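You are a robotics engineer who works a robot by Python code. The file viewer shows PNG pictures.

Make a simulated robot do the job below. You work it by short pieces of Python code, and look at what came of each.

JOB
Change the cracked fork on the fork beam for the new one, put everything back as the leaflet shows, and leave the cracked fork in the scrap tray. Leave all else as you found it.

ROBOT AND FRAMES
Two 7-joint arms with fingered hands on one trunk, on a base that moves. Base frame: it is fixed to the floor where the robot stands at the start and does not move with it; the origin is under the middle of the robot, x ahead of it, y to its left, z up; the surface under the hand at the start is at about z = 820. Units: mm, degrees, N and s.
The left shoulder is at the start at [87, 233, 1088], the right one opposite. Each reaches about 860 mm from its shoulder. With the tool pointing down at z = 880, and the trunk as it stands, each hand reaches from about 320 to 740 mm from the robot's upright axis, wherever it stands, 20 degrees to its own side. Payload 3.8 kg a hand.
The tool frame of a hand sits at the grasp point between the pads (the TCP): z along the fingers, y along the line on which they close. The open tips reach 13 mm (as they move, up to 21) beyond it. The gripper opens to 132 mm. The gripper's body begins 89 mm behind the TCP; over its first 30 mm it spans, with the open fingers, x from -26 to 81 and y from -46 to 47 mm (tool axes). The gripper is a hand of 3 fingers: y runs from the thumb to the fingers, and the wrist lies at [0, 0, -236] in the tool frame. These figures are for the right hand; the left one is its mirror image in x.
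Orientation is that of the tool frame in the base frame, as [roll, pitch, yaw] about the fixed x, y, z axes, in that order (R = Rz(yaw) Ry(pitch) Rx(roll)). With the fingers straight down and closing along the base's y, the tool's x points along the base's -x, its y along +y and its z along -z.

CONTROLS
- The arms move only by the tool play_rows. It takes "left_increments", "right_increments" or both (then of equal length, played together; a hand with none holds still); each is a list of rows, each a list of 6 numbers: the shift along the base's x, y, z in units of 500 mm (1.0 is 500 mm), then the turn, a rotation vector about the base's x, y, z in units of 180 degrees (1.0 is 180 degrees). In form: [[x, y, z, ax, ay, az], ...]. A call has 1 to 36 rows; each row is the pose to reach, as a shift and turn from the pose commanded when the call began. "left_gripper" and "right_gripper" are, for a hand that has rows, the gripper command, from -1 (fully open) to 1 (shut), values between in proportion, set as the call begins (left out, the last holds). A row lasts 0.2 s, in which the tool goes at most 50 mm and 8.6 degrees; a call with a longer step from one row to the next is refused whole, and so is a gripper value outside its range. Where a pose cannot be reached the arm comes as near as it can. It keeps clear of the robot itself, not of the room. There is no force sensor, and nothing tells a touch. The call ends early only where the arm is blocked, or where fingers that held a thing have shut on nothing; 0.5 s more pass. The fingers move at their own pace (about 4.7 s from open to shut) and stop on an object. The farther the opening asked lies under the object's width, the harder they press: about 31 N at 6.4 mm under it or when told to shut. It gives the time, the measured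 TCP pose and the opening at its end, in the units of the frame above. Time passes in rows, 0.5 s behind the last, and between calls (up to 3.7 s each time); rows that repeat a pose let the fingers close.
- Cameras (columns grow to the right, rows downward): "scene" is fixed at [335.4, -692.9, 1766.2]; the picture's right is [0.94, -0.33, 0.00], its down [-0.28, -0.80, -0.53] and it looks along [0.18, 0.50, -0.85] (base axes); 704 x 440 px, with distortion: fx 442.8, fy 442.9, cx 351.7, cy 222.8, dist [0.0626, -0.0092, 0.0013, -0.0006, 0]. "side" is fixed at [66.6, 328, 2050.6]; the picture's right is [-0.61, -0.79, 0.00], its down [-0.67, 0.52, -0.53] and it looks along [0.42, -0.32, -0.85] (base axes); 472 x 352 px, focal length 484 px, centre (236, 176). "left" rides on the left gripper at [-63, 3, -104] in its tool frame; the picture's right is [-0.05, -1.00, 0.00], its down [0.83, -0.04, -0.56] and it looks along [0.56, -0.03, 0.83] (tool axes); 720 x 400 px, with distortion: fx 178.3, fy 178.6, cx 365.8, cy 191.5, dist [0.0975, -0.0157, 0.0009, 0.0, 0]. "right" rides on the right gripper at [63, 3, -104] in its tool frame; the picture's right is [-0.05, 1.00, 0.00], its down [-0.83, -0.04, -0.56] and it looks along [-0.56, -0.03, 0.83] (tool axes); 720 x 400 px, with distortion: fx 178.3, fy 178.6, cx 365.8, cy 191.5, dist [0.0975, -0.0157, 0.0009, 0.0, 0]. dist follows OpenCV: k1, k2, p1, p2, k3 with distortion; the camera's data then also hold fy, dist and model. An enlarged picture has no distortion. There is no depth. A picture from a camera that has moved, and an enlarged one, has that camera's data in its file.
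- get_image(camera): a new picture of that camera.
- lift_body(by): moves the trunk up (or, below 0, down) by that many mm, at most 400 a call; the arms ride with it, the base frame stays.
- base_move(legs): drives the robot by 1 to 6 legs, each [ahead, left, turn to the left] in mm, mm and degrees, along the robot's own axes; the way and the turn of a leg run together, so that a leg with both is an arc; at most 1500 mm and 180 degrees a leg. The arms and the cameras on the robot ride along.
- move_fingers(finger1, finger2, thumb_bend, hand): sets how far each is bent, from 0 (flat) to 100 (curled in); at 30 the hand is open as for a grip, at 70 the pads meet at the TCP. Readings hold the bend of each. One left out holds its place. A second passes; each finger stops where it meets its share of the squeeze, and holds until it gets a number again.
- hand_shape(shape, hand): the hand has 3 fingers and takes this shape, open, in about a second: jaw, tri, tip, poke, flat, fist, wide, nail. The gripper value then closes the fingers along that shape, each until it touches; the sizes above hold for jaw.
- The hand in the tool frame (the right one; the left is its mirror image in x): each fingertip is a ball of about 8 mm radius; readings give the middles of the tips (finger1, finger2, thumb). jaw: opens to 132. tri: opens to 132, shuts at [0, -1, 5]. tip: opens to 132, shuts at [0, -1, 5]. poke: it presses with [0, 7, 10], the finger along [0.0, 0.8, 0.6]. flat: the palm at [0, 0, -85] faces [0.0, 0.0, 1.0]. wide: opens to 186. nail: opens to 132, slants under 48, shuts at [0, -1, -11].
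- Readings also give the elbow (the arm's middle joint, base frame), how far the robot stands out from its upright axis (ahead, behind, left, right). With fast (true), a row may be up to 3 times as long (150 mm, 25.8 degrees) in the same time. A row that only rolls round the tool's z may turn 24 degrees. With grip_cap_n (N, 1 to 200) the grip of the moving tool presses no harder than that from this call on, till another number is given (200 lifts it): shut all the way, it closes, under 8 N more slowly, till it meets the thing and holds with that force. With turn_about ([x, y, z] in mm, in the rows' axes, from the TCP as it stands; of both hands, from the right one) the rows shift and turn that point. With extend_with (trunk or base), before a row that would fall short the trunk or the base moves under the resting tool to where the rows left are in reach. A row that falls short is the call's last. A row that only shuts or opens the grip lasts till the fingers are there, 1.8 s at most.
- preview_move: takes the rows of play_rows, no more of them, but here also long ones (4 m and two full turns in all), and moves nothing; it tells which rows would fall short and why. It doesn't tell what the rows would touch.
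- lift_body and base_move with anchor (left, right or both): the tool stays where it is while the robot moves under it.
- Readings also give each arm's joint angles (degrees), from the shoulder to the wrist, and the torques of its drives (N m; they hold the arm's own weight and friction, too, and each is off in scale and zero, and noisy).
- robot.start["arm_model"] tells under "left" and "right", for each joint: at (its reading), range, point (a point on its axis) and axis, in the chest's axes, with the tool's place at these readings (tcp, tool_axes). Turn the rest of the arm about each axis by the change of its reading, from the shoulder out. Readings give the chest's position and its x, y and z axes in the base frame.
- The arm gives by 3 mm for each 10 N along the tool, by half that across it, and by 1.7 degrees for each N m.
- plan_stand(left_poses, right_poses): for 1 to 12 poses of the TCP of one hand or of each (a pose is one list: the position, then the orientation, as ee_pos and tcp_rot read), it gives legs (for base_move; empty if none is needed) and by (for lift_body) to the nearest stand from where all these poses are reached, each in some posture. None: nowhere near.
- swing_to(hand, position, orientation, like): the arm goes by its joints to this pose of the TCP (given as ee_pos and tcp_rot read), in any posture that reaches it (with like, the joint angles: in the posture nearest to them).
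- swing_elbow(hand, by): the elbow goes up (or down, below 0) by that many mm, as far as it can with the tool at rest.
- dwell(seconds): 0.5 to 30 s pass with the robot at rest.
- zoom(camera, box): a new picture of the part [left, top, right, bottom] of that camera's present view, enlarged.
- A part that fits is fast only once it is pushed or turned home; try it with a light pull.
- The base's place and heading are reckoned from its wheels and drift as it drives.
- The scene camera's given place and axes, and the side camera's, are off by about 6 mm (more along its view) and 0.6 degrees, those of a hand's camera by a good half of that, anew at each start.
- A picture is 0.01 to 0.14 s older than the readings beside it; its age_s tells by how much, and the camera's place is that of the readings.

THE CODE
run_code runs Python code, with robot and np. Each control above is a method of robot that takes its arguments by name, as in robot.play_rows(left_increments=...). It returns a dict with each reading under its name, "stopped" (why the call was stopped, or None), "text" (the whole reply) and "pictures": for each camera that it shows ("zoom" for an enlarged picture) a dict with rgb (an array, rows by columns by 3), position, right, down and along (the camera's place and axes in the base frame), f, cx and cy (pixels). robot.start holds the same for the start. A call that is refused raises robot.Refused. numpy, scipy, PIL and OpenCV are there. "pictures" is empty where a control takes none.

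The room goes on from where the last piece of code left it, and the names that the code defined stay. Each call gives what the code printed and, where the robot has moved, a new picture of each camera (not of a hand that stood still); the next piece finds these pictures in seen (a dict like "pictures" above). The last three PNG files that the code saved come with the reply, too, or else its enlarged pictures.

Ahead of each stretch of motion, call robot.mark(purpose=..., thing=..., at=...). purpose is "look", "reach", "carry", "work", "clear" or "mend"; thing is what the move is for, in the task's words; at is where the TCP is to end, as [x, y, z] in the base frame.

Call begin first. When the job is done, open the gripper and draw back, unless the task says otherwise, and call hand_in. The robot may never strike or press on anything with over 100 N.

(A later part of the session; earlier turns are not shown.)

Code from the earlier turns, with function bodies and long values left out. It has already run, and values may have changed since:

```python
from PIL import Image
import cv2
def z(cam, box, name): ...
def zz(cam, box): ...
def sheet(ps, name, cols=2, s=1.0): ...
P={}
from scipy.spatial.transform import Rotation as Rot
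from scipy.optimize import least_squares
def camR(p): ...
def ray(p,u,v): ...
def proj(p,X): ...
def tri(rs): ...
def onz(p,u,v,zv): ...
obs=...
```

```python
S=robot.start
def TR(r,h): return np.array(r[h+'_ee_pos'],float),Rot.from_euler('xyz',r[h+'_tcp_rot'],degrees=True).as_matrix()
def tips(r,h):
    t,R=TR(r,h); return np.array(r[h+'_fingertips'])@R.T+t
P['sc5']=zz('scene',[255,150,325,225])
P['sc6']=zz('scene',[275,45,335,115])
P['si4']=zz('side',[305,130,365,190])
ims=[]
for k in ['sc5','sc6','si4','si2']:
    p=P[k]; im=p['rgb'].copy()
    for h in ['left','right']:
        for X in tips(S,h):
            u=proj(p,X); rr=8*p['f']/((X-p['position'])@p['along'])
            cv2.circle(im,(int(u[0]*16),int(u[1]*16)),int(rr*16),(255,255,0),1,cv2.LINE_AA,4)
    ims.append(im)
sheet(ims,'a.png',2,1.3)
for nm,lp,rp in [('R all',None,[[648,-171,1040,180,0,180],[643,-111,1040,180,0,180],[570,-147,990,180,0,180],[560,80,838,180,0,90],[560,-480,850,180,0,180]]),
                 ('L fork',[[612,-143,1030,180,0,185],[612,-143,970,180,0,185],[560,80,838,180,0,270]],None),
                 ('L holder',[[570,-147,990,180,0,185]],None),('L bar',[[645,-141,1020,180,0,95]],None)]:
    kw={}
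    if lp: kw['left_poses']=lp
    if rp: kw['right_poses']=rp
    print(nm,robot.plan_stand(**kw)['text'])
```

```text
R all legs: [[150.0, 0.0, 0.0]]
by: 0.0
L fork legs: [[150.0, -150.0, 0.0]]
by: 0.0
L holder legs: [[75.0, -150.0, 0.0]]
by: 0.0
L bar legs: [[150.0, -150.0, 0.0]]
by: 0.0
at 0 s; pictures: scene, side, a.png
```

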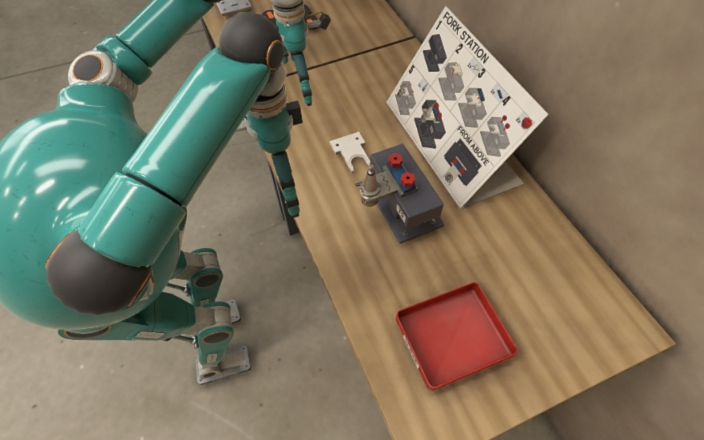

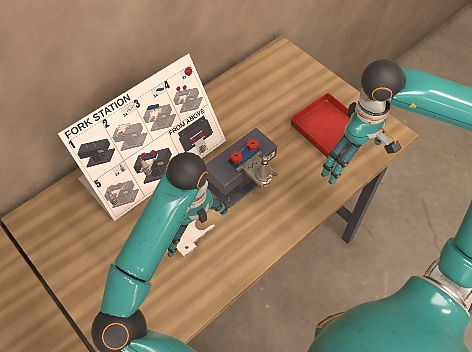

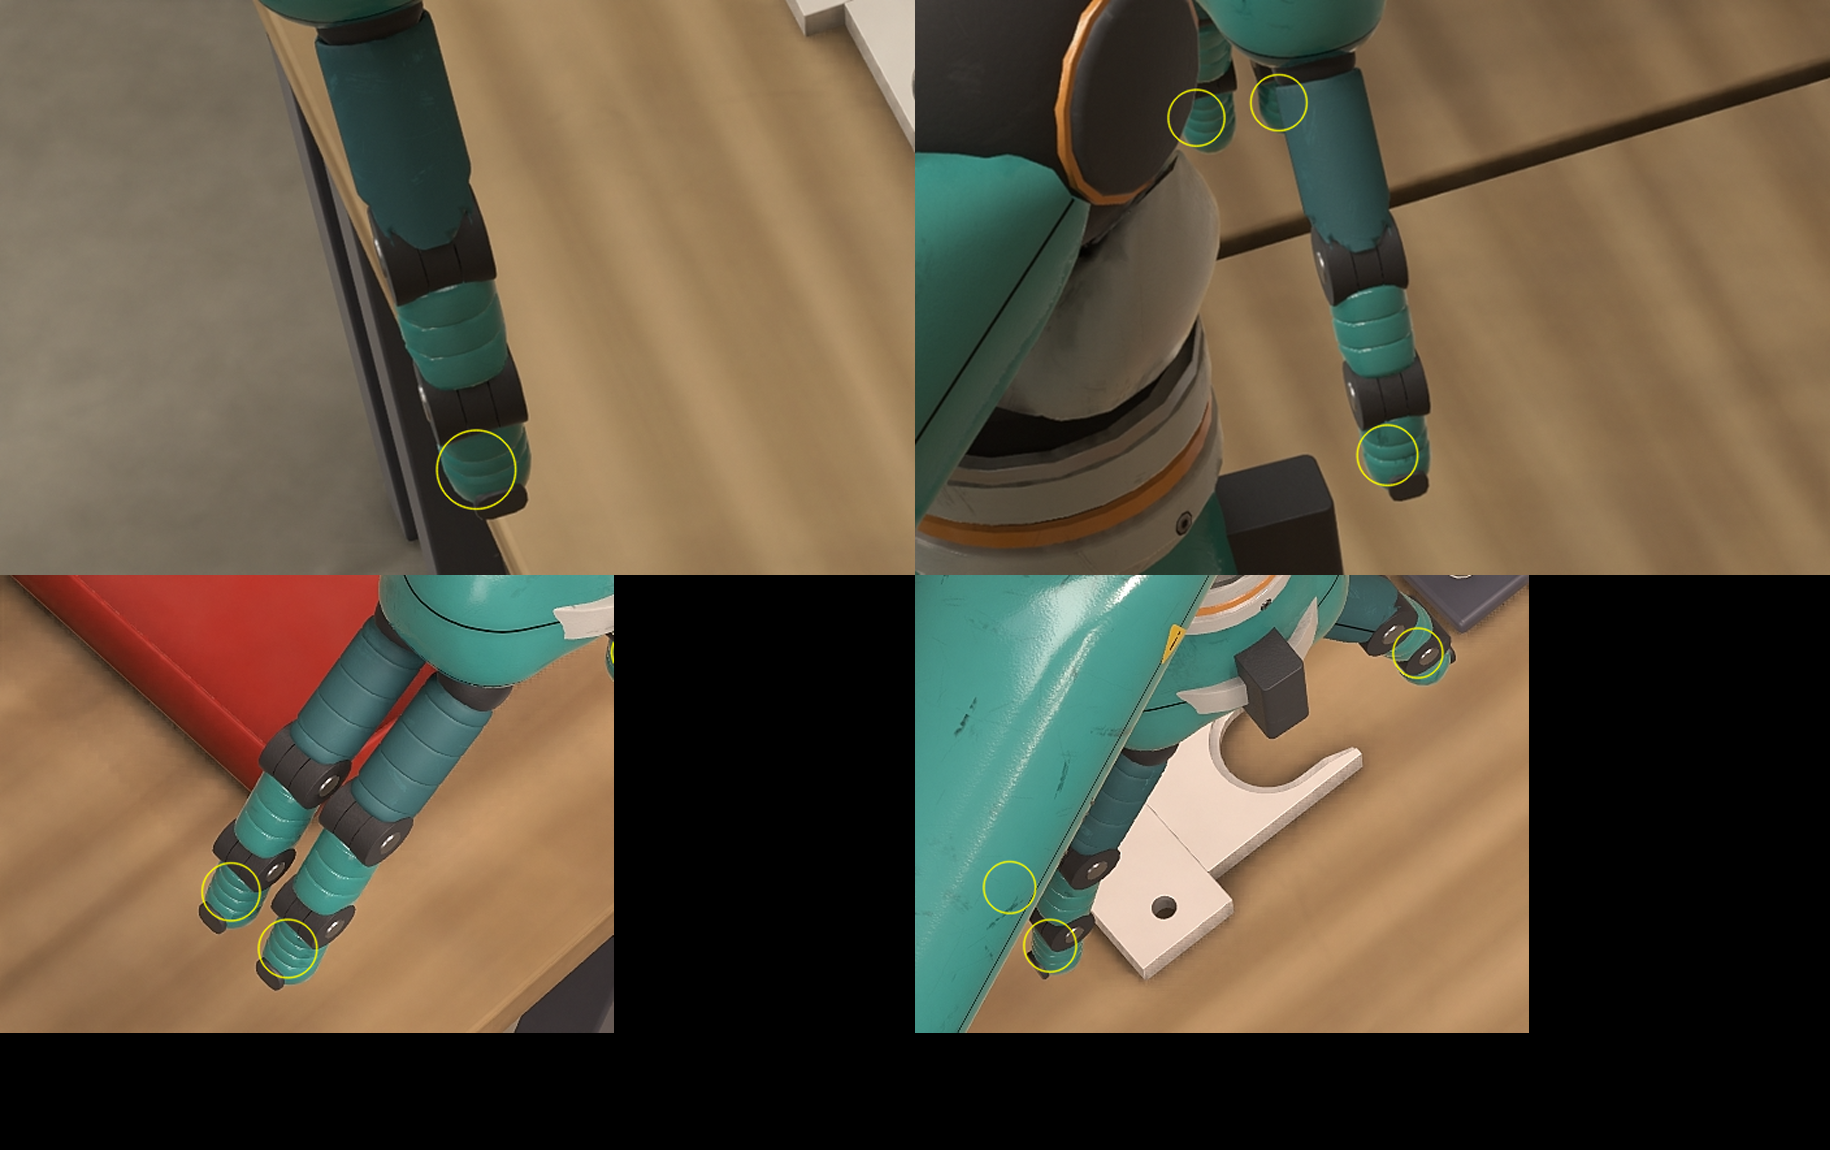

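```python
AM=S['arm_model']
def fk(h,q,r=None,full=False):
    m=AM[h]; R=np.eye(3); t=np.zeros(3); pts=[]
    for i in range(7):
        a=np.array(m['axis'][i]); a=a/np.linalg.norm(a); p=np.array(m['point'][i])
        pts.append(R@p+t)
        Ri=Rot.from_rotvec(a*np.radians(q[i]-m['at'][i])).as_matrix()
        t=t+R@(p-Ri@p); R=R@Ri
    T=R@np.array(m['tcp'])+t; Rt=R@np.array(m['tool_axes']).T
    r=r or S
    C=np.array(r['chest axes']).T; c=np.array(r['chest position'])
    if full: return C@T+c,C@Rt,np.array(pts)@C.T+c
    return C@T+c,C@Rt
for h in ['left','right']:
    print(*fk(h,S[h+'_joint angles'],full=True),sep='\n')
# table and feet
sc=zz('scene',[0,0,704,440]); P['sc0']=sc
sheet([sc],'a.png',1,2)
P['r0']=zz('right',[230,140,500,350])
sheet([P['r0']],'b.png',1,2)
P['si0']=zz('side',[40,30,400,300])
sheet([P['si0']],'c.png',1,2)
```

```text
[ 490.9  113.1 1082.6]
[[-1.  0.  0.]
 [ 0.  1.  0.]
 [-0.  0. -1.]]
[[  57.7  173.1 1067. ]
 [  86.2  232.4 1088. ]
 [ 166.9  276.9 1116.9]
 [ 365.5  355.4 1196.1]
 [ 422.2  287.  1241.4]
 [ 490.2  112.9 1318.9]
 [ 490.5  113.  1263.9]]
[ 375.1 -228.8 1192.9]
[[-1.  0. -0.]
 [ 0.  1. -0.]
 [ 0. -0. -1.]]
[[  57.7 -174.7 1067. ]
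 [  62.8 -243.5 1065.2]
 [  83.5 -297.3 1142.9]
 [ 153.1 -403.7 1331.6]
 [ 228.6 -358.8 1379. ]
 [ 375.1 -228.6 1429.2]
 [ 375.1 -228.6 1374.2]]
at 0 s; pictures: a.png, b.png, c.png
```

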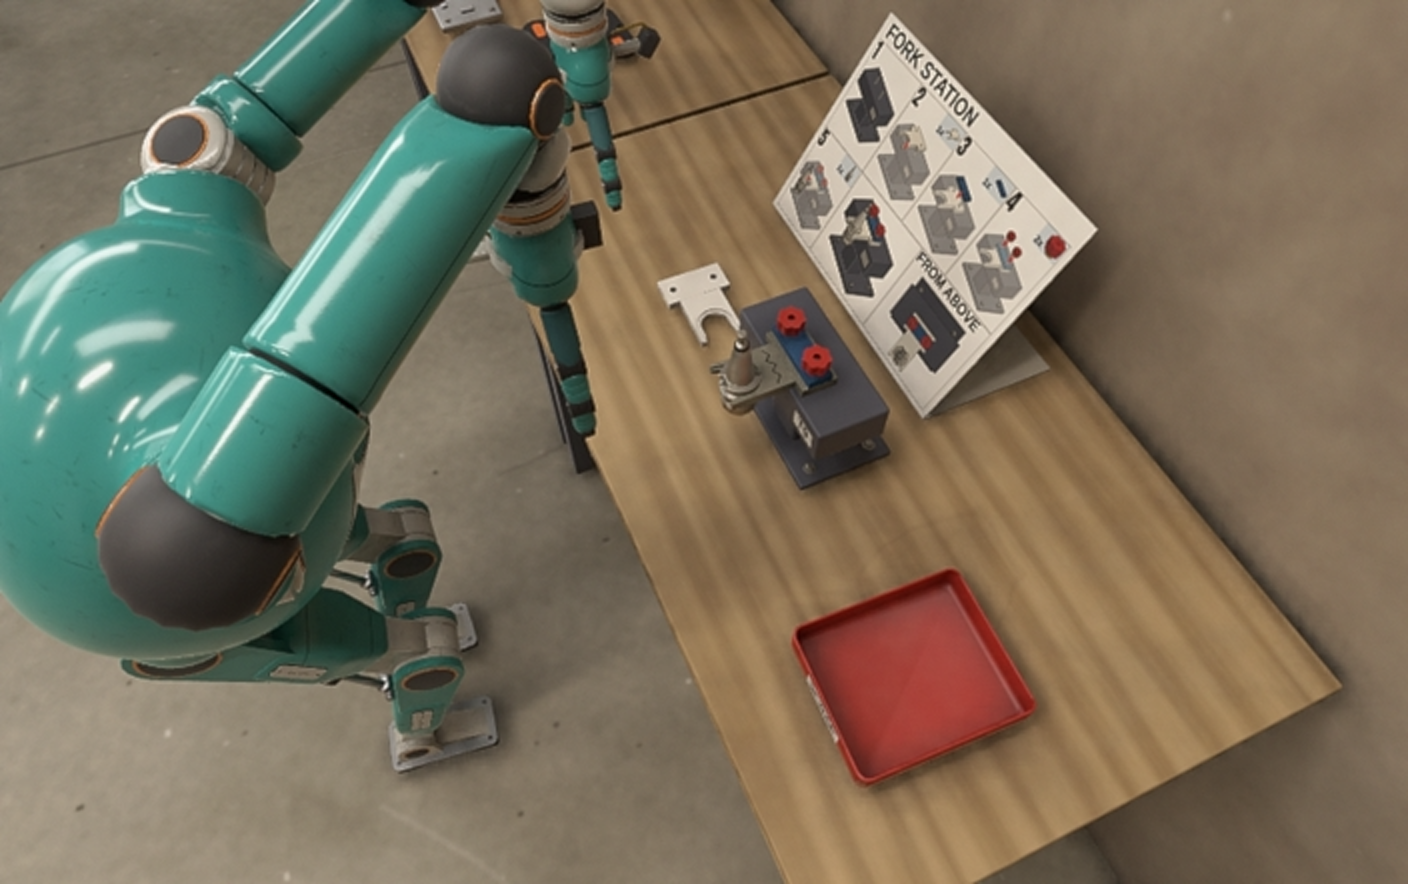

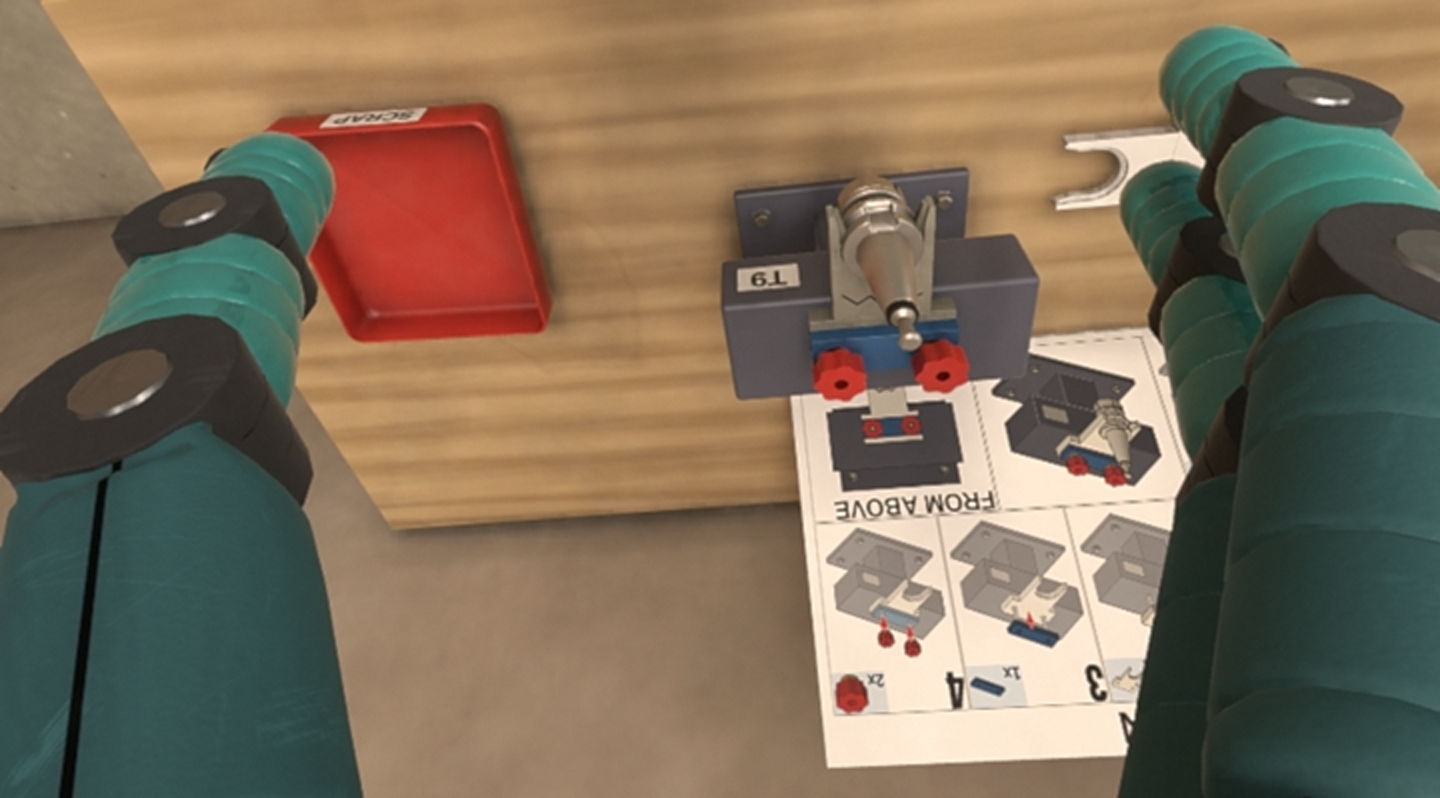

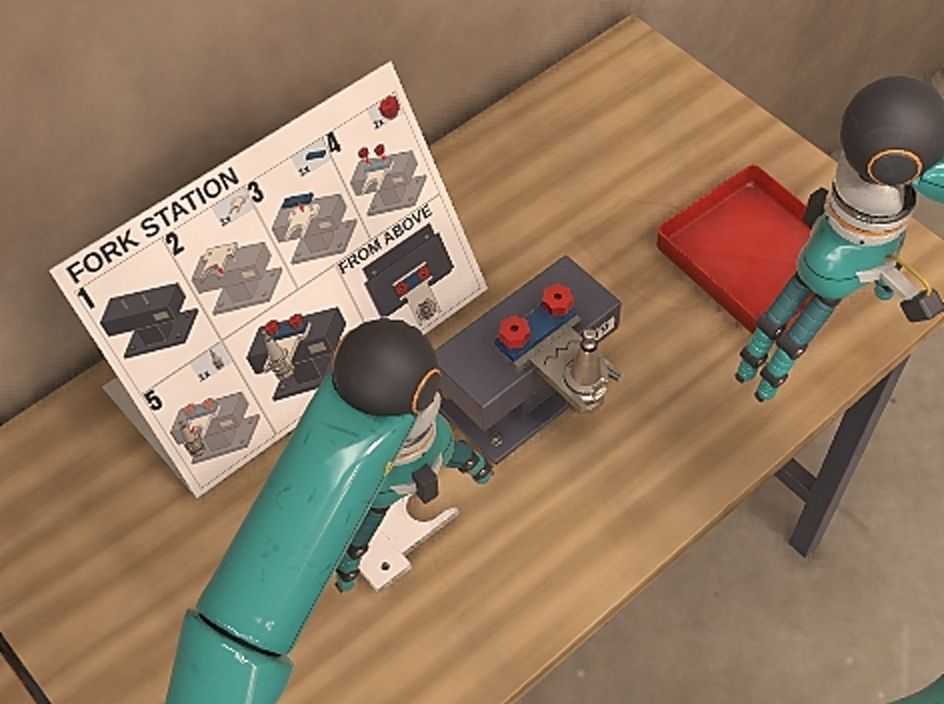

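```python
CAM={'sc':'scene','si':'side','r':'right','l':'left'}
for k in P: P[k]['cam']=CAM[k.rstrip('0123456789')]
OB={k:{c:(u/2,v/2) for c,(u,v) in o.items()} for k,o in obs.items()}
def add(name,s=1,**kw):
    OB.setdefault(name,{}).update({c:(u/s,v/s) for c,(u,v) in kw.items()})
add('nA',2,sc2=(471,361),si2=(383,511),l2=(457,465))
add('nBA',2,sc2=(349,302),si2=(353,603),l2=(327,578))
add('nFA',2,sc2=(442,474),si2=(490,501),l2=(590,573))
add('ntA',2,sc2=(699,768),si2=(688,275),l2=(1079,448),r2=(466,278))
add('lTL',2,sc0=(891,13),si0=(50,270)); add('lTR',2,sc0=(1097,230),si0=(391,62),r0=(828,767))
add('lBR',2,sc0=(923,417),si0=(487,290)); add('lBL',2,sc0=(774,203),si0=(196,495))
add('tab',2,sc0=(1341,686),si0=(632,14),r0=(394,529))
COR={c:np.zeros(6) for c in CAM.values()}
def cor(p,c=None):
    c=COR[p['cam']] if c is None else c
    R=camR(p); u,s,vt=np.linalg.svd(R); R=u@vt
    q=dict(p); q['position']=np.array(p['position'],float)+R.T@c[:3]
    R2=Rot.from_rotvec(np.radians(c[3:])).as_matrix()@R
    q['right'],q['down'],q['along']=R2
    return q
names=list(OB); cams=list(COR)
X0=np.array([tri([ray(P[c],*uv) for c,uv in OB[n].items()])[0] for n in names])
def res(x):
    C={c:x[6*i:6*i+6] for i,c in enumerate(cams)}; X=dict(zip(names,x[24:].reshape(-1,3))); r=[]
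    Q={k:cor(P[k],C[P[k]['cam']]) for k in P}
    for n in names:
        for c,uv in OB[n].items(): r+=list((proj(Q[c],X[n])-uv)/0.7)
    for c in cams:
        s=np.array([3.5,3.5,6,.35,.35,.35])*(1 if c[0]=='s' else .55); r+=list(C[c]/s)
    for grp in (['kL','kR'],['fFR','fFL','tR','tL'],['bFR','bFL'],['nA','nBA','nFA','ntA'],['lTL','lTR'],['lBL','lBR']):
        zs=np.array([X[g][2] for g in grp]); r+=list((zs-zs.mean())/0.2)
    r.append((X['nA'][2]-10-X['tab'][2])/1.5)
    return np.array(r)
sol=least_squares(res,np.r_[np.zeros(24),X0.ravel()])
for i,c in enumerate(cams): COR[c]=sol.x[6*i:6*i+6]; print(c,np.round(COR[c],2).tolist())
X=dict(zip(names,sol.x[24:].reshape(-1,3)))
for n in names: print(n,X[n])
print(sol.cost,len(sol.fun))
c2=cor(P['sc2']); zt=X['nA'][2]
for n,uv in dict(hB=(783,259),BB=(811,152),FB=(910,319),nkA=(525,448),nkB=(833,346),hAl=(444,361),hAr=(499,361),Ubot=(760,515)).items(): print(n,onz(c2,uv[0]/2,uv[1]/2,zt))
c0=cor(P['sc0'])
for uv in [(795,635),(952,568),(1036,708),(866,784)]: print('tray',onz(c0,uv[0]/2,uv[1]/2,850))
for uv in [(592,455),(785,880)]: print('edge',onz(c0,uv[0]/2,uv[1]/2,820))
print('foot',onz(c0,497/2,735/2,0))
for dz in (9,10,11,12): print(dz,proj(c2,X['nFA']-[0,0,dz])*2)
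```

```text
scene [-1.49, -3.72, -1.72, 0.02, 0.31, -0.19]
side [0.13, 0.99, -3.6, -0.23, 0.01, 0.04]
right [-0.48, -0.53, 4.51, 0.04, 0.14, 0.2]
left [0.71, 0.29, -1.81, 0.07, -0.01, -0.11]
kL [ 638.9 -112.1 1000.7]
kR [ 643.8 -171.7 1000.7]
stud [ 565.9 -147.4 1044.7]
fFR [ 623.4 -188.   967.9]
fFL [616.5 -98.8 967.9]
bFR [ 630.  -187.2  978.6]
bFL [623.1 -98.7 978.8]
tR [ 544.4 -179.   967.7]
tL [ 539.8 -120.3  967.8]
nA [570.3 109.7 838.8]
nBA [554.3 129.9 838.8]
nFA [557.   86.8 838.7]
ntA [577.4  10.4 838.8]
lTL [ 912.   236.7 1091.5]
lTR [ 945.6 -180.3 1091.5]
lBR [ 796.8 -190.6  831.8]
lBL [766.2 224.4 831.8]
tab [1057.9 -641.5  827.5]
18.211531527296323 147
hB [629.8 113.5 838.8]
BB [643.2 135.8 838.8]
FB [646.   92.6 838.8]
nkA [572.7  87.5 838.8]
nkB [631.1  91.3 838.8]
hAl [565.7 111.2 838.8]
hAr [574.8 108.  838.8]
Ubot [606.   59.3 838.8]
tray [ 534.5 -404.2  850. ]
tray [ 727.7 -391.3  850. ]
tray [ 734.9 -558.   850. ]
tray [ 541.2 -567.2  850. ]
edge [394.6 -96.5 820. ]
edge [ 438. -617.  820.]
foot [ 100.1 -132.1    0. ]
9 [443.  508.6]
10 [443.2 512.4]
11 [443.4 516.2]
12 [443.6 519.9]
at 0 s; pictures: none, as the robot has not moved
```

```python
def RD(yaw,pitch=0,roll=180): return Rot.from_euler('xyz',[roll,pitch,yaw],degrees=True).as_matrix()
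def ik(h,pos,R,q0,r=None,off=(0,0,0),w=0.003):
    rg=np.array(AM[h]['range']); lo=rg[:,0]+3; hi=rg[:,1]-3
    q0=np.clip(q0,lo+.1,hi-.1)
    def f(q):
        T,Rt=fk(h,q,r); return np.r_[T+off-pos,Rot.from_matrix(Rt@R.T).as_rotvec()*300,(q-q0)*w]
    s=least_squares(f,q0,bounds=(lo,hi)); return s.x,np.linalg.norm(s.fun[:6])
for off in [(0,0,0),(80,0,0),(120,0,0),(120,-60,0),(130,-110,0),(100,-60,60)]:
    print('off',off)
    for h,pos,yaw in [('right',[648,-171,1040],180),('right',[643,-111,1040],180),('right',[600,80,838],90),('right',[520,-150,990],180),('right',[635,-480,850],180),('left',[612,-143,1020],185),('left',[600,80,838],270)]:
        q0=np.array([110,60,50,80,60,100,0.]) if h=='right' else np.array(S['left_joint angles'])
        best=min((ik(h,np.array(pos,float),RD(yaw),q,off=off) for q in (q0,np.array(S[h+'_joint angles']))),key=lambda a:round(a[1],0))
        q2=ik(h,np.array(pos,float),RD(yaw),np.array(S[h+'_joint angles']),off=off)
        print('  ',h,pos,yaw,np.round(best[0]),round(best[1],1),'|',np.round(q2[0]),round(q2[1],1))
```

```text
off (0, 0, 0)
   right [648, -171, 1040] 180 [135.   2.  91.  45.  95. 112.  72.] 0.0 | [-45. 144.  90.  82. -69.  83. 130.] 120.4
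   right [643, -111, 1040] 180 [137.  -2.  92.  42.  97. 112.  80.] 0.0 | [-44. 144.  90.  88. -68.  79. 136.] 146.1
   right [600, 80, 838] 90 [145. -20. 144.  60.  75.  74. 169.] 62.1 | [-43. 144.  49. 108. -13.  17. 169.] 318.8
   right [520, -150, 990] 180 [158. -20. 126.  95.  70.  91.  53.] 0.0 | [-45. 144.  90.  97. -68.  85. 144.] 52.2
   right [635, -480, 850] 180 [111.  28.  95.  42. 101.  95.  45.] 0.0 | [-63. 144.  73.  49. -63.  74.  89.] 39.1
   left [612, -143, 1020] 185 [140.   1. -90.  11. -66.  98. -44.] 35.2 | [140.   1. -90.  11. -66.  98. -44.] 35.2
   left [600, 80, 838] 270 [110.  42. -73.  72. -91.  89.  54.] 0.0 | [110.  42. -73.  72. -91.  89.  54.] 0.0
off (80, 0, 0)
   right [648, -171, 1040] 180 [140. -14.  95.  77.  83. 112.  54.] 0.0 | [-42. 144.  90.  87. -67.  89. 136.] 71.5
   right [643, -111, 1040] 180 [144. -19.  98.  75.  84. 112.  62.] 0.0 | [-41. 144.  90.  94. -65.  84. 143.] 101.3
   right [600, 80, 838] 90 [145. -20. 144.  61.  74.  82. 169.] 86.1 | [-36. 144.  42. 119.  -7.  11. 169.] 299.0
   right [520, -150, 990] 180 [-41. 144.  90. 107. -64.  88. 154.] 15.4 | [-41. 144.  90. 107. -64.  88. 154.] 15.4
   right [635, -480, 850] 180 [110.  16.  93.  75. 101.  99.  24.] 0.0 | [-43. 143.  37.  63. -43.  66.  87.] 0.0
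   left [612, -143, 1020] 185 [137.   9. -70.  38. -81. 104. -25.] 0.0 | [137.   9. -70.  38. -81. 104. -25.] 0.0
   left [600, 80, 838] 270 [106.  49. -71.  96. -91.  90.  70.] 0.0 | [106.  49. -71.  96. -91.  90.  70.] 0.0
off (120, 0, 0)
   right [648, -171, 1040] 180 [143. -19.  96.  89.  80. 112.  47.] 0.0 | [-40. 144.  90.  91. -65.  91. 140.] 48.8
   right [643, -111, 1040] 180 [162. -20. 124.  87.  68.  98.  60.] 0.0 | [-39. 144.  90.  97. -64.  86. 146.] 81.0
   right [600, 80, 838] 90 [146. -20. 144.  62.  74.  86. 169.] 110.3 | [-33. 144.  39. 125.  -4.   7. 169.] 290.8
   right [520, -150, 990] 180 [-39. 144.  90. 113. -62.  88. 160.] 0.7 | [-39. 144.  90. 113. -62.  88. 160.] 0.7
   right [635, -480, 850] 180 [109.  12.  92.  86. 101. 102.  16.] 0.0 | [-34. 136.  32.  77. -50.  63.  93.] 0.0
   left [612, -143, 1020] 185 [135.  15. -69.  55. -79. 103. -13.] 0.0 | [135.  15. -69.  55. -79. 103. -13.] 0.0
   left [600, 80, 838] 270 [105.  52. -70. 105. -91.  91.  77.] 0.0 | [105.  52. -70. 105. -91.  91.  77.] 0.0
off (120, -60, 0)
   right [648, -171, 1040] 180 [160. -20. 122.  85.  69.  99.  60.] 0.0 | [-39. 144.  90.  97. -64.  86. 146.] 83.5
   right [643, -111, 1040] 180 [167. -20. 135.  80.  65.  96.  72.] 3.1 | [-38. 144.  90. 102. -63.  80. 151.] 118.8
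   right [600, 80, 838] 90 [144. -20. 144.  55.  77.  86. 169.] 136.1 | [-36. 144.  45. 127.  -1.   3. 169.] 326.2
   right [520, -150, 990] 180 [-38. 144.  90. 117. -62.  82. 164.] 44.2 | [-38. 144.  90. 117. -62.  82. 164.] 44.2
   right [635, -480, 850] 180 [108.   3.  89.  94. 102. 105.  19.] 0.0 | [-31. 138.  32.  85. -52.  61. 103.] 0.0
   left [612, -143, 1020] 185 [132.  26. -68.  71. -78. 103.  -9.] 0.0 | [132.  26. -68.  71. -78. 103.  -9.] 0.0
   left [600, 80, 838] 270 [102.  62. -70. 110. -90.  89.  71.] 0.0 | [102.  62. -70. 110. -90.  89.  71.] 0.0
off (130, -110, 0)
   right [648, -171, 1040] 180 [167. -20. 134.  82.  65.  96.  70.] 5.0 | [-38. 144.  90. 102. -63.  81. 151.] 110.1
   right [643, -111, 1040] 180 [167. -20. 138.  71.  65.  98.  81.] 16.5 | [-37. 144.  90. 106. -62.  75. 155.] 148.0
   right [600, 80, 838] 90 [142. -20. 144.  50.  80.  86. 169.] 165.1 | [-58. 144.  90. 126.  95. -48.  82.] 293.0
   right [520, -150, 990] 180 [-36. 144.  90. 120. -61.  77. 167.] 78.8 | [-36. 144.  90. 120. -61.  77. 167.] 78.8
   right [635, -480, 850] 180 [107.  -6.  85. 101. 103. 108.  21.] 0.0 | [-28. 141.  33.  92. -54.  59. 112.] 0.0
   left [612, -143, 1020] 185 [129.  35. -66.  83. -76. 104.  -6.] 0.0 | [129.  35. -66.  83. -76. 104.  -6.] 0.0
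   left [600, 80, 838] 270 [100.  71. -70. 114. -89.  87.  67.] 0.0 | [100.  71. -70. 114. -89.  87.  67.] 0.0
off (100, -60, 60)
   right [648, -171, 1040] 180 [156. -20. 127.  85.  71.  91.  61.] 0.0 | [-47. 144.  90.  99. -69.  79. 145.] 89.4
   right [643, -111, 1040] 180 [163. -20. 141.  81.  66.  87.  72.] 0.0 | [-45. 144.  90. 104. -69.  74. 151.] 124.8
   right [600, 80, 838] 90 [136. -20. 144.  51.  78.  78. 169.] 128.5 | [-63. 144.  87. 123.  90. -47.  78.] 273.4
   right [520, -150, 990] 180 [-47. 144.  90. 118. -70.  76. 164.] 52.4 | [-47. 144.  90. 118. -70.  76. 164.] 52.4
   right [635, -480, 850] 180 [105.   2.  94.  88. 106.  97.  24.] 0.0 | [-45. 144.  37.  77. -49.  54.  99.] 0.0
   left [612, -143, 1020] 185 [126.  25. -70.  70. -82.  99. -11.] 0.0 | [126.  25. -70.  70. -82.  99. -11.] 0.0
   left [600, 80, 838] 270 [ 95.  57. -69. 104. -97.  86.  68.] 0.0 | [ 95.  57. -69. 104. -97.  86.  68.] 0.0
at 0 s; pictures: none, as the robot has not moved
```

```python
qL=np.array(S['left_joint angles'])
print(*fk('right',qL))
for off in [(0,0,0),(80,0,0),(120,0,0),(100,-60,0),(130,-110,0)]:
    print('off',off)
    for h,pos,yaw in [('right',[648,-171,1040],180),('right',[643,-111,1040],180),('right',[643,-111,1000],180),('right',[600,80,838],90),('right',[520,-150,990],180),('right',[570,-150,1080],180),('right',[635,-480,850],180)]:
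        q,e=ik(h,np.array(pos,float),RD(yaw),qL,off=off)
        print('  ',h,pos,yaw,np.round(q),round(e,1),fk(h,q,full=True)[2][3]+off)
t,R=TR(S,'right')
rows=[list((np.array(p)-t)/500)+[0,0,5/180] for p in ([540,-150,1100],[570,-147,990],[648,-171,1040])]
print(robot.preview_move(right_increments=rows))
```

```text
[ 490.8 -114.7 1082.5] [[ 1.  0.  0.]
 [ 0. -1. -0.]
 [ 0.  0. -1.]]
off (0, 0, 0)
   right [648, -171, 1040] 180 [ 119.   56.  -60.  104.  -90.  106. -169.] 217.1 [ 374.1 -367.4 1151.9]
   right [643, -111, 1040] 180 [ 120.   50.  -60.  100.  -90.  105. -169.] 199.4 [ 386.2 -335.9 1154. ]
   right [643, -111, 1000] 180 [ 133.   55.  -88.  105.  -90.   82. -169.] 192.3 [ 367.2 -343.1 1206. ]
   right [600, 80, 838] 90 [ 118.   13.  -76.   40.  -89.   89. -128.] 0.0 [ 395.5 -138.  1081.1]
   right [520, -150, 990] 180 [ 109.   55.  -49.  116.  -83.  112. -169.] 125.2 [ 376.5 -376.6 1110.7]
   right [570, -150, 1080] 180 [ 120.   56.  -51.  107.  -79.  112. -169.] 167.3 [ 372.5 -366.1 1161. ]
   right [635, -480, 850] 180 [ 128.   79. -144.   99. -142.   22. -169.] 227.5 [ 288.1 -473.8 1168.3]
off (80, 0, 0)
   right [648, -171, 1040] 180 [ 115.   57.  -51.  111.  -82.  112. -169.] 166.7 [ 451.1 -379.1 1139.1]
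   right [643, -111, 1040] 180 [ 117.   50.  -51.  106.  -83.  112. -169.] 146.9 [ 466.8 -343.1 1138.9]
   right [643, -111, 1000] 180 [ 112.   49.  -51.  108.  -87.  112. -169.] 143.2 [ 470.3 -342.7 1114.9]
   right [600, 80, 838] 90 [ 115.   23.  -75.   72.  -90.   89. -106.] 0.0 [ 488.1 -197.2 1079.2]
   right [520, -150, 990] 180 [ 108.   58.  -45.  124.  -76.  112. -169.] 74.0 [ 447.4 -394.  1109.8]
   right [570, -150, 1080] 180 [ 120.   59.  -49.  114.  -71.  112. -169.] 117.1 [ 442.7 -381.8 1168.1]
   right [635, -480, 850] 180 [ 134.   82. -144.  116. -135.   42. -169.] 218.2 [ 353.  -480.2 1183.9]
off (120, 0, 0)
   right [648, -171, 1040] 180 [ 115.   59.  -49.  115.  -78.  112. -169.] 141.8 [ 486.1 -387.9 1141.3]
   right [643, -111, 1040] 180 [ 117.   52.  -50.  110.  -80.  112. -169.] 120.6 [ 503.5 -350.4 1141.5]
   right [643, -111, 1000] 180 [ 112.   51.  -50.  112.  -84.  112. -169.] 116.7 [ 507.3 -350.3 1116. ]
   right [600, 80, 838] 90 [114.  25. -75.  83. -91.  89. -98.] 0.0 [ 529.3 -210.5 1077.9]
   right [520, -150, 990] 180 [ 107.   60.  -43.  128.  -72.  112. -169.] 48.3 [ 482.4 -402.9 1108.3]
   right [570, -150, 1080] 180 [ 121.   61.  -47.  117.  -67.  112. -169.] 92.1 [ 477.5 -389.4 1171.7]
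   right [635, -480, 850] 180 [ 136.   84. -144.  123. -132.   49. -169.] 213.5 [ 385.  -484.4 1188. ]
off (100, -60, 0)
   right [648, -171, 1040] 180 [ 117.   51.  -51.  107.  -82.  112. -169.] 137.0 [ 485.6 -405.9 1139.9]
   right [643, -111, 1040] 180 [ 119.   44.  -52.  102.  -84.  112. -169.] 121.7 [ 497.8 -364.8 1139.9]
   right [643, -111, 1000] 180 [ 114.   42.  -52.  104.  -88.  112. -169.] 118.1 [ 501.3 -364.3 1114.2]
   right [600, 80, 838] 90 [ 118.   13.  -76.   64.  -90.   89. -105.] 0.0 [ 496.2 -200.3 1081.1]
   right [520, -150, 990] 180 [ 110.   50.  -47.  119.  -77.  112. -169.] 41.8 [ 487.2 -412.7 1108.6]
   right [570, -150, 1080] 180 [ 123.   52.  -50.  109.  -71.  112. -169.] 86.8 [ 478.9 -403.3 1172.3]
   right [635, -480, 850] 180 [ 141.   77. -144.  124. -124.   49. -169.] 190.5 [ 387.5 -516.7 1208.8]
off (130, -110, 0)
   right [648, -171, 1040] 180 [ 118.   46.  -51.  105.  -81.  112. -169.] 106.5 [ 524.8 -425.5 1141.9]
   right [643, -111, 1040] 180 [ 121.   38.  -52.   98.  -83.  112. -169.] 95.4 [ 533.3 -379.8 1142. ]
   right [643, -111, 1000] 180 [ 116.   36.  -52.  100.  -87.  112. -169.] 91.7 [ 537.  -379.3 1114.5]
   right [600, 80, 838] 90 [ 121.    5.  -76.   57.  -89.   88. -102.] 0.0 [ 508.3 -204.5 1082.6]
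   right [520, -150, 990] 180 [ 113.   43.  -48.  115.  -77.  112. -169.] 10.1 [ 529.9 -422.5 1108.4]
   right [570, -150, 1080] 180 [ 125.   46.  -51.  105.  -70.  112. -169.] 56.5 [ 518.4 -416.7 1178.1]
   right [635, -480, 850] 180 [ 145.   75. -144.  130. -117.   51. -169.] 161.9 [ 422.3 -551.4 1227.1]
{'stopped': None, 'text': 'right hand would fall short: row 1, 2, 3 (row 1: joint 2 at its end (1 is at the shoulder); short by 129.0 mm and 3.0 degrees; another posture of the arm reaches the last pose; with extend_with the robot looks for a place from which the rows are in reach)\nright fingertips at the last pose, as now bent (base frame): [[629.0, -97.0, 1035.0], [653.0, -95.0, 1035.0], [654.0, -245.0, 1036.0]]', 'right hand would fall short': 'row 1, 2, 3 (row 1: joint 2 at its end (1 is at the shoulder); short by 129.0 mm and 3.0 degrees; another posture of the arm reaches the last pose; with extend_with the robot looks for a place from which the rows are in reach)', 'right fingertips at the last pose, as now bent (base frame)': [[629.0, -97.0, 1035.0], [653.0, -95.0, 1035.0], [654.0, -245.0, 1036.0]], 'pictures': {}}
at 0 s; pictures: scene, side
```

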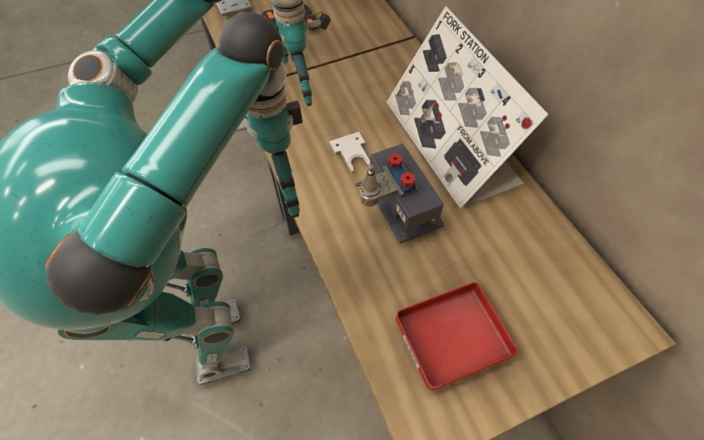

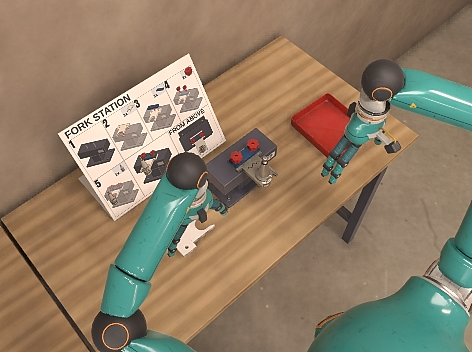

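```python
def segd(a,b,c,d):
    s=np.linspace(0,1,60)[:,None]; A=a+(b-a)*s; B=c+(d-c)*np.linspace(0,1,300)[:,None]
    return np.linalg.norm(A[:,None]-B[None],axis=2).min()
for off in [(0,0,0),(80,0,0),(120,0,0),(100,-50,0),(130,-110,0)]:
    print('off',off)
    for h,pos,yaw in [('right',[648,-171,1040],5),('right',[643,-111,1060],5),('right',[643,-111,1000],5),('right',[648,-171,1000],5),('right',[600,80,838],90),('right',[520,-150,990],5),('right',[570,-150,1080],5),('right',[635,-480,850],5),('left',[612,-143,1030],185),('left',[570,-147,1070],185)]:
        q,e=ik(h,np.array(pos,float),RD(yaw),qL,off=off)
        J=fk(h,q,full=True)[2]+off
        tg=np.array(pos)-[0,0,15]
        print('  ',h,pos,yaw,np.round(q),round(e,1),J[3],[round(min(segd(J[3],J[5],P[c]['position'],tg),segd(J[1],J[3],P[c]['position'],tg))) for c in ('sc0','si0')])
q0=np.array(S['right_joint angles']); off=np.array([100,-50,0])
q1,e=ik('right',np.array([540,-150,1100.]),RD(5),qL,off=off)
for s in np.linspace(0,1,11):
    T,R,J=fk('right',q0+(q1-q0)*s,full=True); print(T+off,np.round(R[:,2],2).tolist(),J[3]+off)
```

```text
off (0, 0, 0)
   right [648, -171, 1040] 5 [128.  44. -71.  45. -85. 108. -64.] 0.0 [ 390.7 -290.6 1181.9] [88, 130]
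   right [643, -111, 1060] 5 [132.  35. -72.  37. -85. 109. -62.] 0.0 [ 391.6 -237.6 1195.4] [96, 124]
   right [643, -111, 1000] 5 [126.  39. -71.  49. -85. 104. -56.] 0.0 [ 399.4 -267.8 1162.3] [82, 129]
   right [648, -171, 1000] 5 [124.  46. -71.  51. -85. 104. -61.] 0.0 [ 393.  -307.4 1160.2] [81, 132]
   right [600, 80, 838] 90 [ 118.   13.  -76.   40.  -89.   89. -128.] 0.0 [ 395.5 -138.  1081.1] [86, 104]
   right [520, -150, 990] 5 [117.  61. -63.  95. -78. 104. -32.] 0.0 [ 362.3 -391.9 1148.6] [37, 131]
   right [570, -150, 1080] 5 [130.  53. -67.  70. -77. 112. -45.] 0.0 [ 371.2 -340.  1198.9] [60, 139]
   right [635, -480, 850] 5 [102.  67. -72.  42. -86.  89. -97.] 0.0 [ 338.9 -438.3 1088.6] [66, 129]
   left [612, -143, 1030] 185 [141.   1. -90.  11. -66.  99. -44.] 37.3 [ 339.1   50.7 1178.4] [166, 14]
   left [570, -147, 1070] 185 [146.   1. -91.  11. -61. 104. -42.] 23.0 [ 325.    43.6 1201.1] [165, 14]
off (80, 0, 0)
   right [648, -171, 1040] 5 [123.  57. -64.  77. -80. 109. -44.] 0.0 [ 448.6 -367.9 1172.1] [39, 145]
   right [643, -111, 1060] 5 [127.  49. -65.  73. -79. 111. -40.] 0.0 [ 461.9 -321.8 1186. ] [37, 142]
   right [643, -111, 1000] 5 [121.  51. -66.  79. -81. 105. -37.] 0.0 [ 465.3 -337.6 1155.8] [30, 139]
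   right [648, -171, 1000] 5 [119.  58. -65.  81. -81. 105. -43.] 0.0 [ 448.8 -377.9 1153.2] [36, 143]
   right [600, 80, 838] 90 [ 115.   23.  -75.   72.  -90.   89. -106.] 0.0 [ 488.1 -197.2 1079.2] [12, 109]
   right [520, -150, 990] 5 [116.  67. -60. 113. -72. 102. -19.] 0.0 [ 421.  -422.7 1153.6] [4, 131]
   right [570, -150, 1080] 5 [127.  62. -61.  93. -70. 112. -30.] 0.0 [ 431.1 -385.7 1195.5] [19, 144]
   right [635, -480, 850] 5 [ 95.  86. -72.  75. -81.  84. -84.] 0.0 [ 338.4 -508.6 1110.7] [50, 148]
   left [612, -143, 1030] 185 [138.   8. -70.  35. -81. 104. -26.] 0.0 [ 438.6   87.4 1187.2] [159, 31]
   left [570, -147, 1070] 185 [141.  12. -67.  46. -77. 107. -17.] 0.0 [ 437.3  103.5 1211. ] [161, 45]
off (120, 0, 0)
   right [648, -171, 1040] 5 [121.  62. -62.  89. -76. 110. -37.] 0.0 [ 476.5 -391.8 1170.2] [19, 148]
   right [643, -111, 1060] 5 [126.  53. -62.  84. -75. 111. -31.] 0.0 [ 494.5 -345.1 1184.1] [13, 145]
   right [643, -111, 1000] 5 [120.  55. -64.  91. -78. 105. -30.] 0.0 [ 497.2 -359.1 1154.9] [8, 141]
   right [648, -171, 1000] 5 [117.  63. -63.  93. -78. 105. -36.] 0.0 [ 476.1 -400.9 1152.4] [16, 146]
   right [600, 80, 838] 90 [114.  25. -75.  83. -91.  89. -98.] 0.0 [ 529.3 -210.5 1077.9] [20, 109]
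   right [520, -150, 990] 5 [117.  70. -59. 122. -69. 101. -13.] 0.0 [ 451.3 -433.2 1159.1] [14, 131]
   right [570, -150, 1080] 5 [126.  65. -58. 102. -66. 112. -23.] 0.0 [ 462.5 -400.8 1193.8] [2, 145]
   right [635, -480, 850] 5 [ 95.  94. -75.  86. -79.  81. -80.] 0.0 [ 342.5 -525.9 1128. ] [46, 153]
   left [612, -143, 1030] 185 [136.  15. -68.  54. -78. 104. -14.] 0.0 [ 492.8  120.3 1189.5] [159, 61]
   left [570, -147, 1070] 185 [140.  16. -66.  59. -74. 106.  -7.] 0.0 [ 484.8  124.5 1214.3] [161, 68]
off (100, -50, 0)
   right [648, -171, 1040] 5 [124.  53. -64.  80. -78. 109. -36.] 0.0 [ 477.8 -394.7 1174.2] [18, 148]
   right [643, -111, 1060] 5 [129.  44. -65.  74. -78. 110. -33.] 0.0 [ 487.9 -343.2 1189.2] [17, 145]
   right [643, -111, 1000] 5 [123.  46. -66.  81. -80. 104. -30.] 0.0 [ 493.4 -357.9 1158.2] [10, 141]
   right [648, -171, 1000] 5 [120.  54. -65.  85. -80. 105. -35.] 0.0 [ 479.3 -404.  1154.7] [14, 146]
   right [600, 80, 838] 90 [ 118.   15.  -76.   66.  -90.   89. -104.] 0.0 [ 499.4 -201.5 1080.7] [3, 109]
   right [520, -150, 990] 5 [119.  60. -61. 114. -72. 102. -11.] 0.0 [ 463.8 -435.5 1157.1] [21, 131]
   right [570, -150, 1080] 5 [128.  56. -60.  94. -69. 112. -21.] 0.0 [ 466.7 -403.7 1196.3] [4, 145]
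   right [635, -480, 850] 5 [ 96.  88. -72.  87. -82.  83. -73.] 0.0 [ 349.5 -563.2 1117.6] [34, 156]
   left [612, -143, 1030] 185 [134.  23. -68.  61. -79. 104. -15.] 0.0 [ 487.7  117.  1186.5] [159, 58]
   left [570, -147, 1070] 185 [137.  24. -66.  67. -74. 107.  -8.] 0.0 [ 480.   121.7 1210.8] [161, 66]
off (130, -110, 0)
   right [648, -171, 1040] 5 [126.  47. -64.  84. -76. 108. -27.] 0.0 [ 517.2 -421.4 1178.4] [10, 150]
   right [643, -111, 1060] 5 [131.  38. -65.  75. -76. 109. -25.] 0.0 [ 521.3 -364.4 1194.3] [7, 147]
   right [643, -111, 1000] 5 [125.  39. -66.  81. -79. 103. -22.] 0.0 [ 529.4 -377.5 1162.2] [15, 141]
   right [648, -171, 1000] 5 [122.  48. -65.  88. -79. 104. -26.] 0.0 [ 520.3 -429.8 1157.9] [13, 147]
   right [600, 80, 838] 90 [ 121.    5.  -76.   57.  -89.   88. -102.] 0.0 [ 508.3 -204.5 1082.6] [4, 109]
   right [520, -150, 990] 5 [123.  50. -62. 114. -71. 100.  -1.] 0.0 [ 514.8 -442.6 1164.6] [48, 131]
   right [570, -150, 1080] 5 [131.  48. -60.  95. -68. 110. -12.] 0.0 [ 507.8 -420.8 1205.8] [29, 145]
   right [635, -480, 850] 5 [ 97.  89. -72. 101. -83.  82. -60.] 0.0 [ 375.8 -624.6 1122.5] [11, 159]
   left [612, -143, 1030] 185 [130.  35. -66.  81. -76. 105.  -7.] 0.0 [ 525.3  131.1 1184. ] [159, 75]
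   left [570, -147, 1070] 185 [134.  36. -64.  86. -70. 107.  -0.] 0.0 [ 515.9  131.1 1210.7] [161, 80]
[ 475.1 -278.8 1192.9] [-0.0, -0.0, -1.0] [ 253.1 -453.7 1331.6]
[ 472.  -341.8 1205.6] [0.08, 0.09, -0.99] [ 222.2 -499.7 1307.7]
[ 470.  -391.  1198.8] [0.13, 0.19, -0.97] [ 207.  -539.3 1271.4]
[ 475.2 -420.4 1177.5] [0.14, 0.3, -0.94] [ 209.9 -569.2 1228.9]
[ 489.2 -426.3 1149.6] [0.12, 0.39, -0.91] [ 230.9 -586.8 1187.5]
[ 509.5 -408.5 1123.2] [0.07, 0.45, -0.89] [ 267.1 -590.3 1153.8]
[ 530.4 -370.4 1104. ] [-0.0, 0.47, -0.89] [ 313.2 -578.9 1133.4]
[ 546.2 -317.9 1093.9] [-0.07, 0.43, -0.9] [ 362.4 -553.  1129.7]
[ 552.9 -258.8 1091.7] [-0.11, 0.33, -0.94] [ 407.1 -514.4 1143.3]
[ 549.9 -200.8 1094.5] [-0.09, 0.18, -0.98] [ 440.5 -465.5 1172.5]
[ 540. -150. 1100.] [0.0, -0.0, -1.0] [ 457.1 -409.5 1213. ]
at 0 s; pictures: none, as the robot has not moved
```

```python
q1,e=ik('right',np.array([555,-149,1100.]),RD(5),qL); print(q1,e)
for s in np.linspace(0.7,1,7):
    T,R=fk('right',q0+(q1-q0)*s); print(T,[(T+R@np.array(v)).round() for v in ([0,84,13],[0,-84,13])])
robot.mark(purpose='reach',thing='tool holder',at=[568,-147,992])
r=robot.swing_to(hand='right',position=[555,-149,1100],orientation=[180,0,5],like=[float(v) for v in q1])
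print(r['text'])
```

```text
[133.4  55.  -70.   71.9 -73.3 112.  -43.8] 0.00017139495454883768
[ 515.5 -324.4 1072.2] [array([ 438., -349., 1047.]), array([ 592., -288., 1075.])]
[ 527.7 -293.9 1069.6] [array([ 459., -334., 1041.]), array([ 595., -243., 1075.])]
[ 537.5 -262.6 1070. ] [array([ 480., -317., 1039.]), array([ 593., -199., 1077.])]
[ 544.9 -231.6 1073.3] [array([ 501., -298., 1043.]), array([ 586., -157., 1079.])]
[ 550.1 -201.9 1079.4] [array([ 523., -278., 1052.]), array([ 575., -121., 1081.])]
[ 553.3 -174.2 1088.3] [array([ 543., -256., 1067.]), array([ 562.,  -90., 1084.])]
[ 555. -149. 1100.] [array([ 562., -233., 1087.]), array([ 548.,  -65., 1087.])]
time: 5.5
left_ee_pos: [491.5, 114.7, 1083.2]
left_tcp_rot: [-179.9, 0.2, 180.0]
left_opening: 132.1
left_shape: jaw
left_bend: [30.0, 30.0, 30.0]
left_fingertips: [[-11.5, 74.0, 5.1], [12.5, 74.8, 4.5], [0.2, -74.8, 4.3]]
left_joint angles: [128.0, 56.2, -60.5, 89.9, -71.2, 112.6, -21.5]
left_joint torques: [10.49, 1.63, 4.77, -2.09, -0.01, 0.09, 0.17]
left_elbow: [364.7, 354.8, 1195.0]
right_ee_pos: [554.5, -149.8, 1101.1]
right_tcp_rot: [179.8, 0.0, 5.2]
right_opening: 131.9
right_shape: jaw
right_bend: [30.0, 30.0, 30.0]
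right_fingertips: [[11.3, 74.0, 5.3], [-11.6, 73.9, 4.9], [0.4, -75.2, 4.2]]
right_joint angles: [133.4, 55.1, -69.9, 72.2, -73.4, 112.2, -43.8]
right_joint torques: [15.91, 2.64, 5.55, -1.22, -0.04, -0.07, -0.01]
right_elbow: [361.9, -345.0, 1219.8]
trunk travel left (down, up): [-377.0, 104.0]
robot x, y, heading: [-4.3, -0.9, -0.1]
stands out: [643.0, 280.0, 428.0, 415.0]
chest position: [39.9, -0.9, 1075.5]
chest axes: [[0.8943, 0.0, -0.4475], [0.0, 1.0, 0.0001], [0.4475, -0.0001, 0.8943]]
at 6 s; pictures: scene, right, side
```

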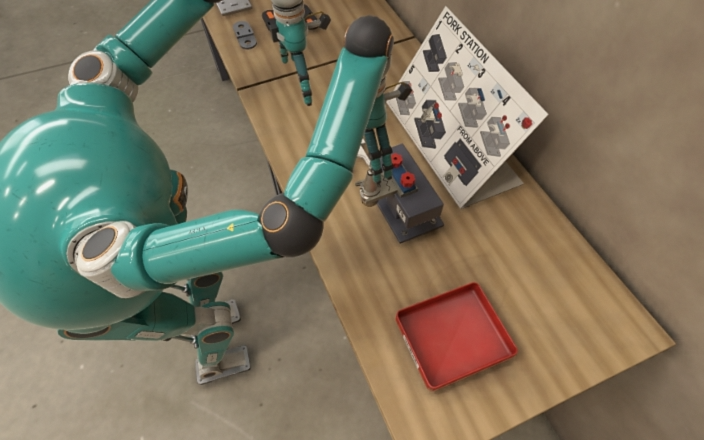

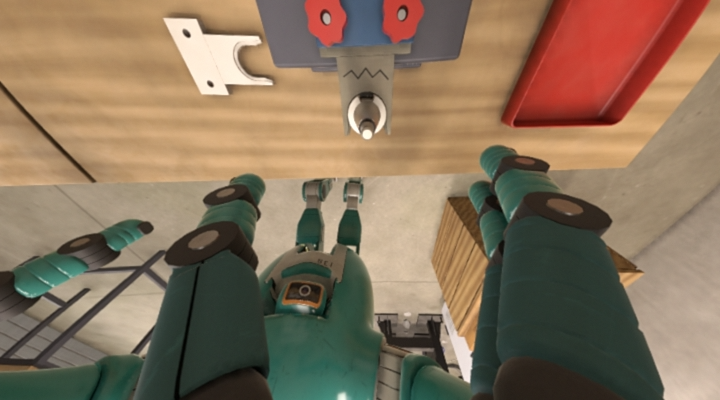

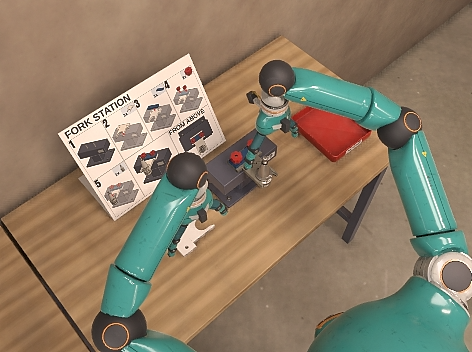

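```python
LAST=r
def Z(key,cam,box):
    p=zz(cam,box); p['cam']=cam; p['r']={k:v for k,v in LAST.items() if k!='pictures'}; P[key]=p; return p
sheet([Z('r3','right',[295,0,435,70])],'a.png',1,2)
sheet([Z('r4','right',[320,75,415,145])],'b.png',1,2)
sheet([Z('r5','right',[155,10,285,100])],'c.png',1,2)
```

```text
at 6 s; pictures: a.png, b.png, c.png
```

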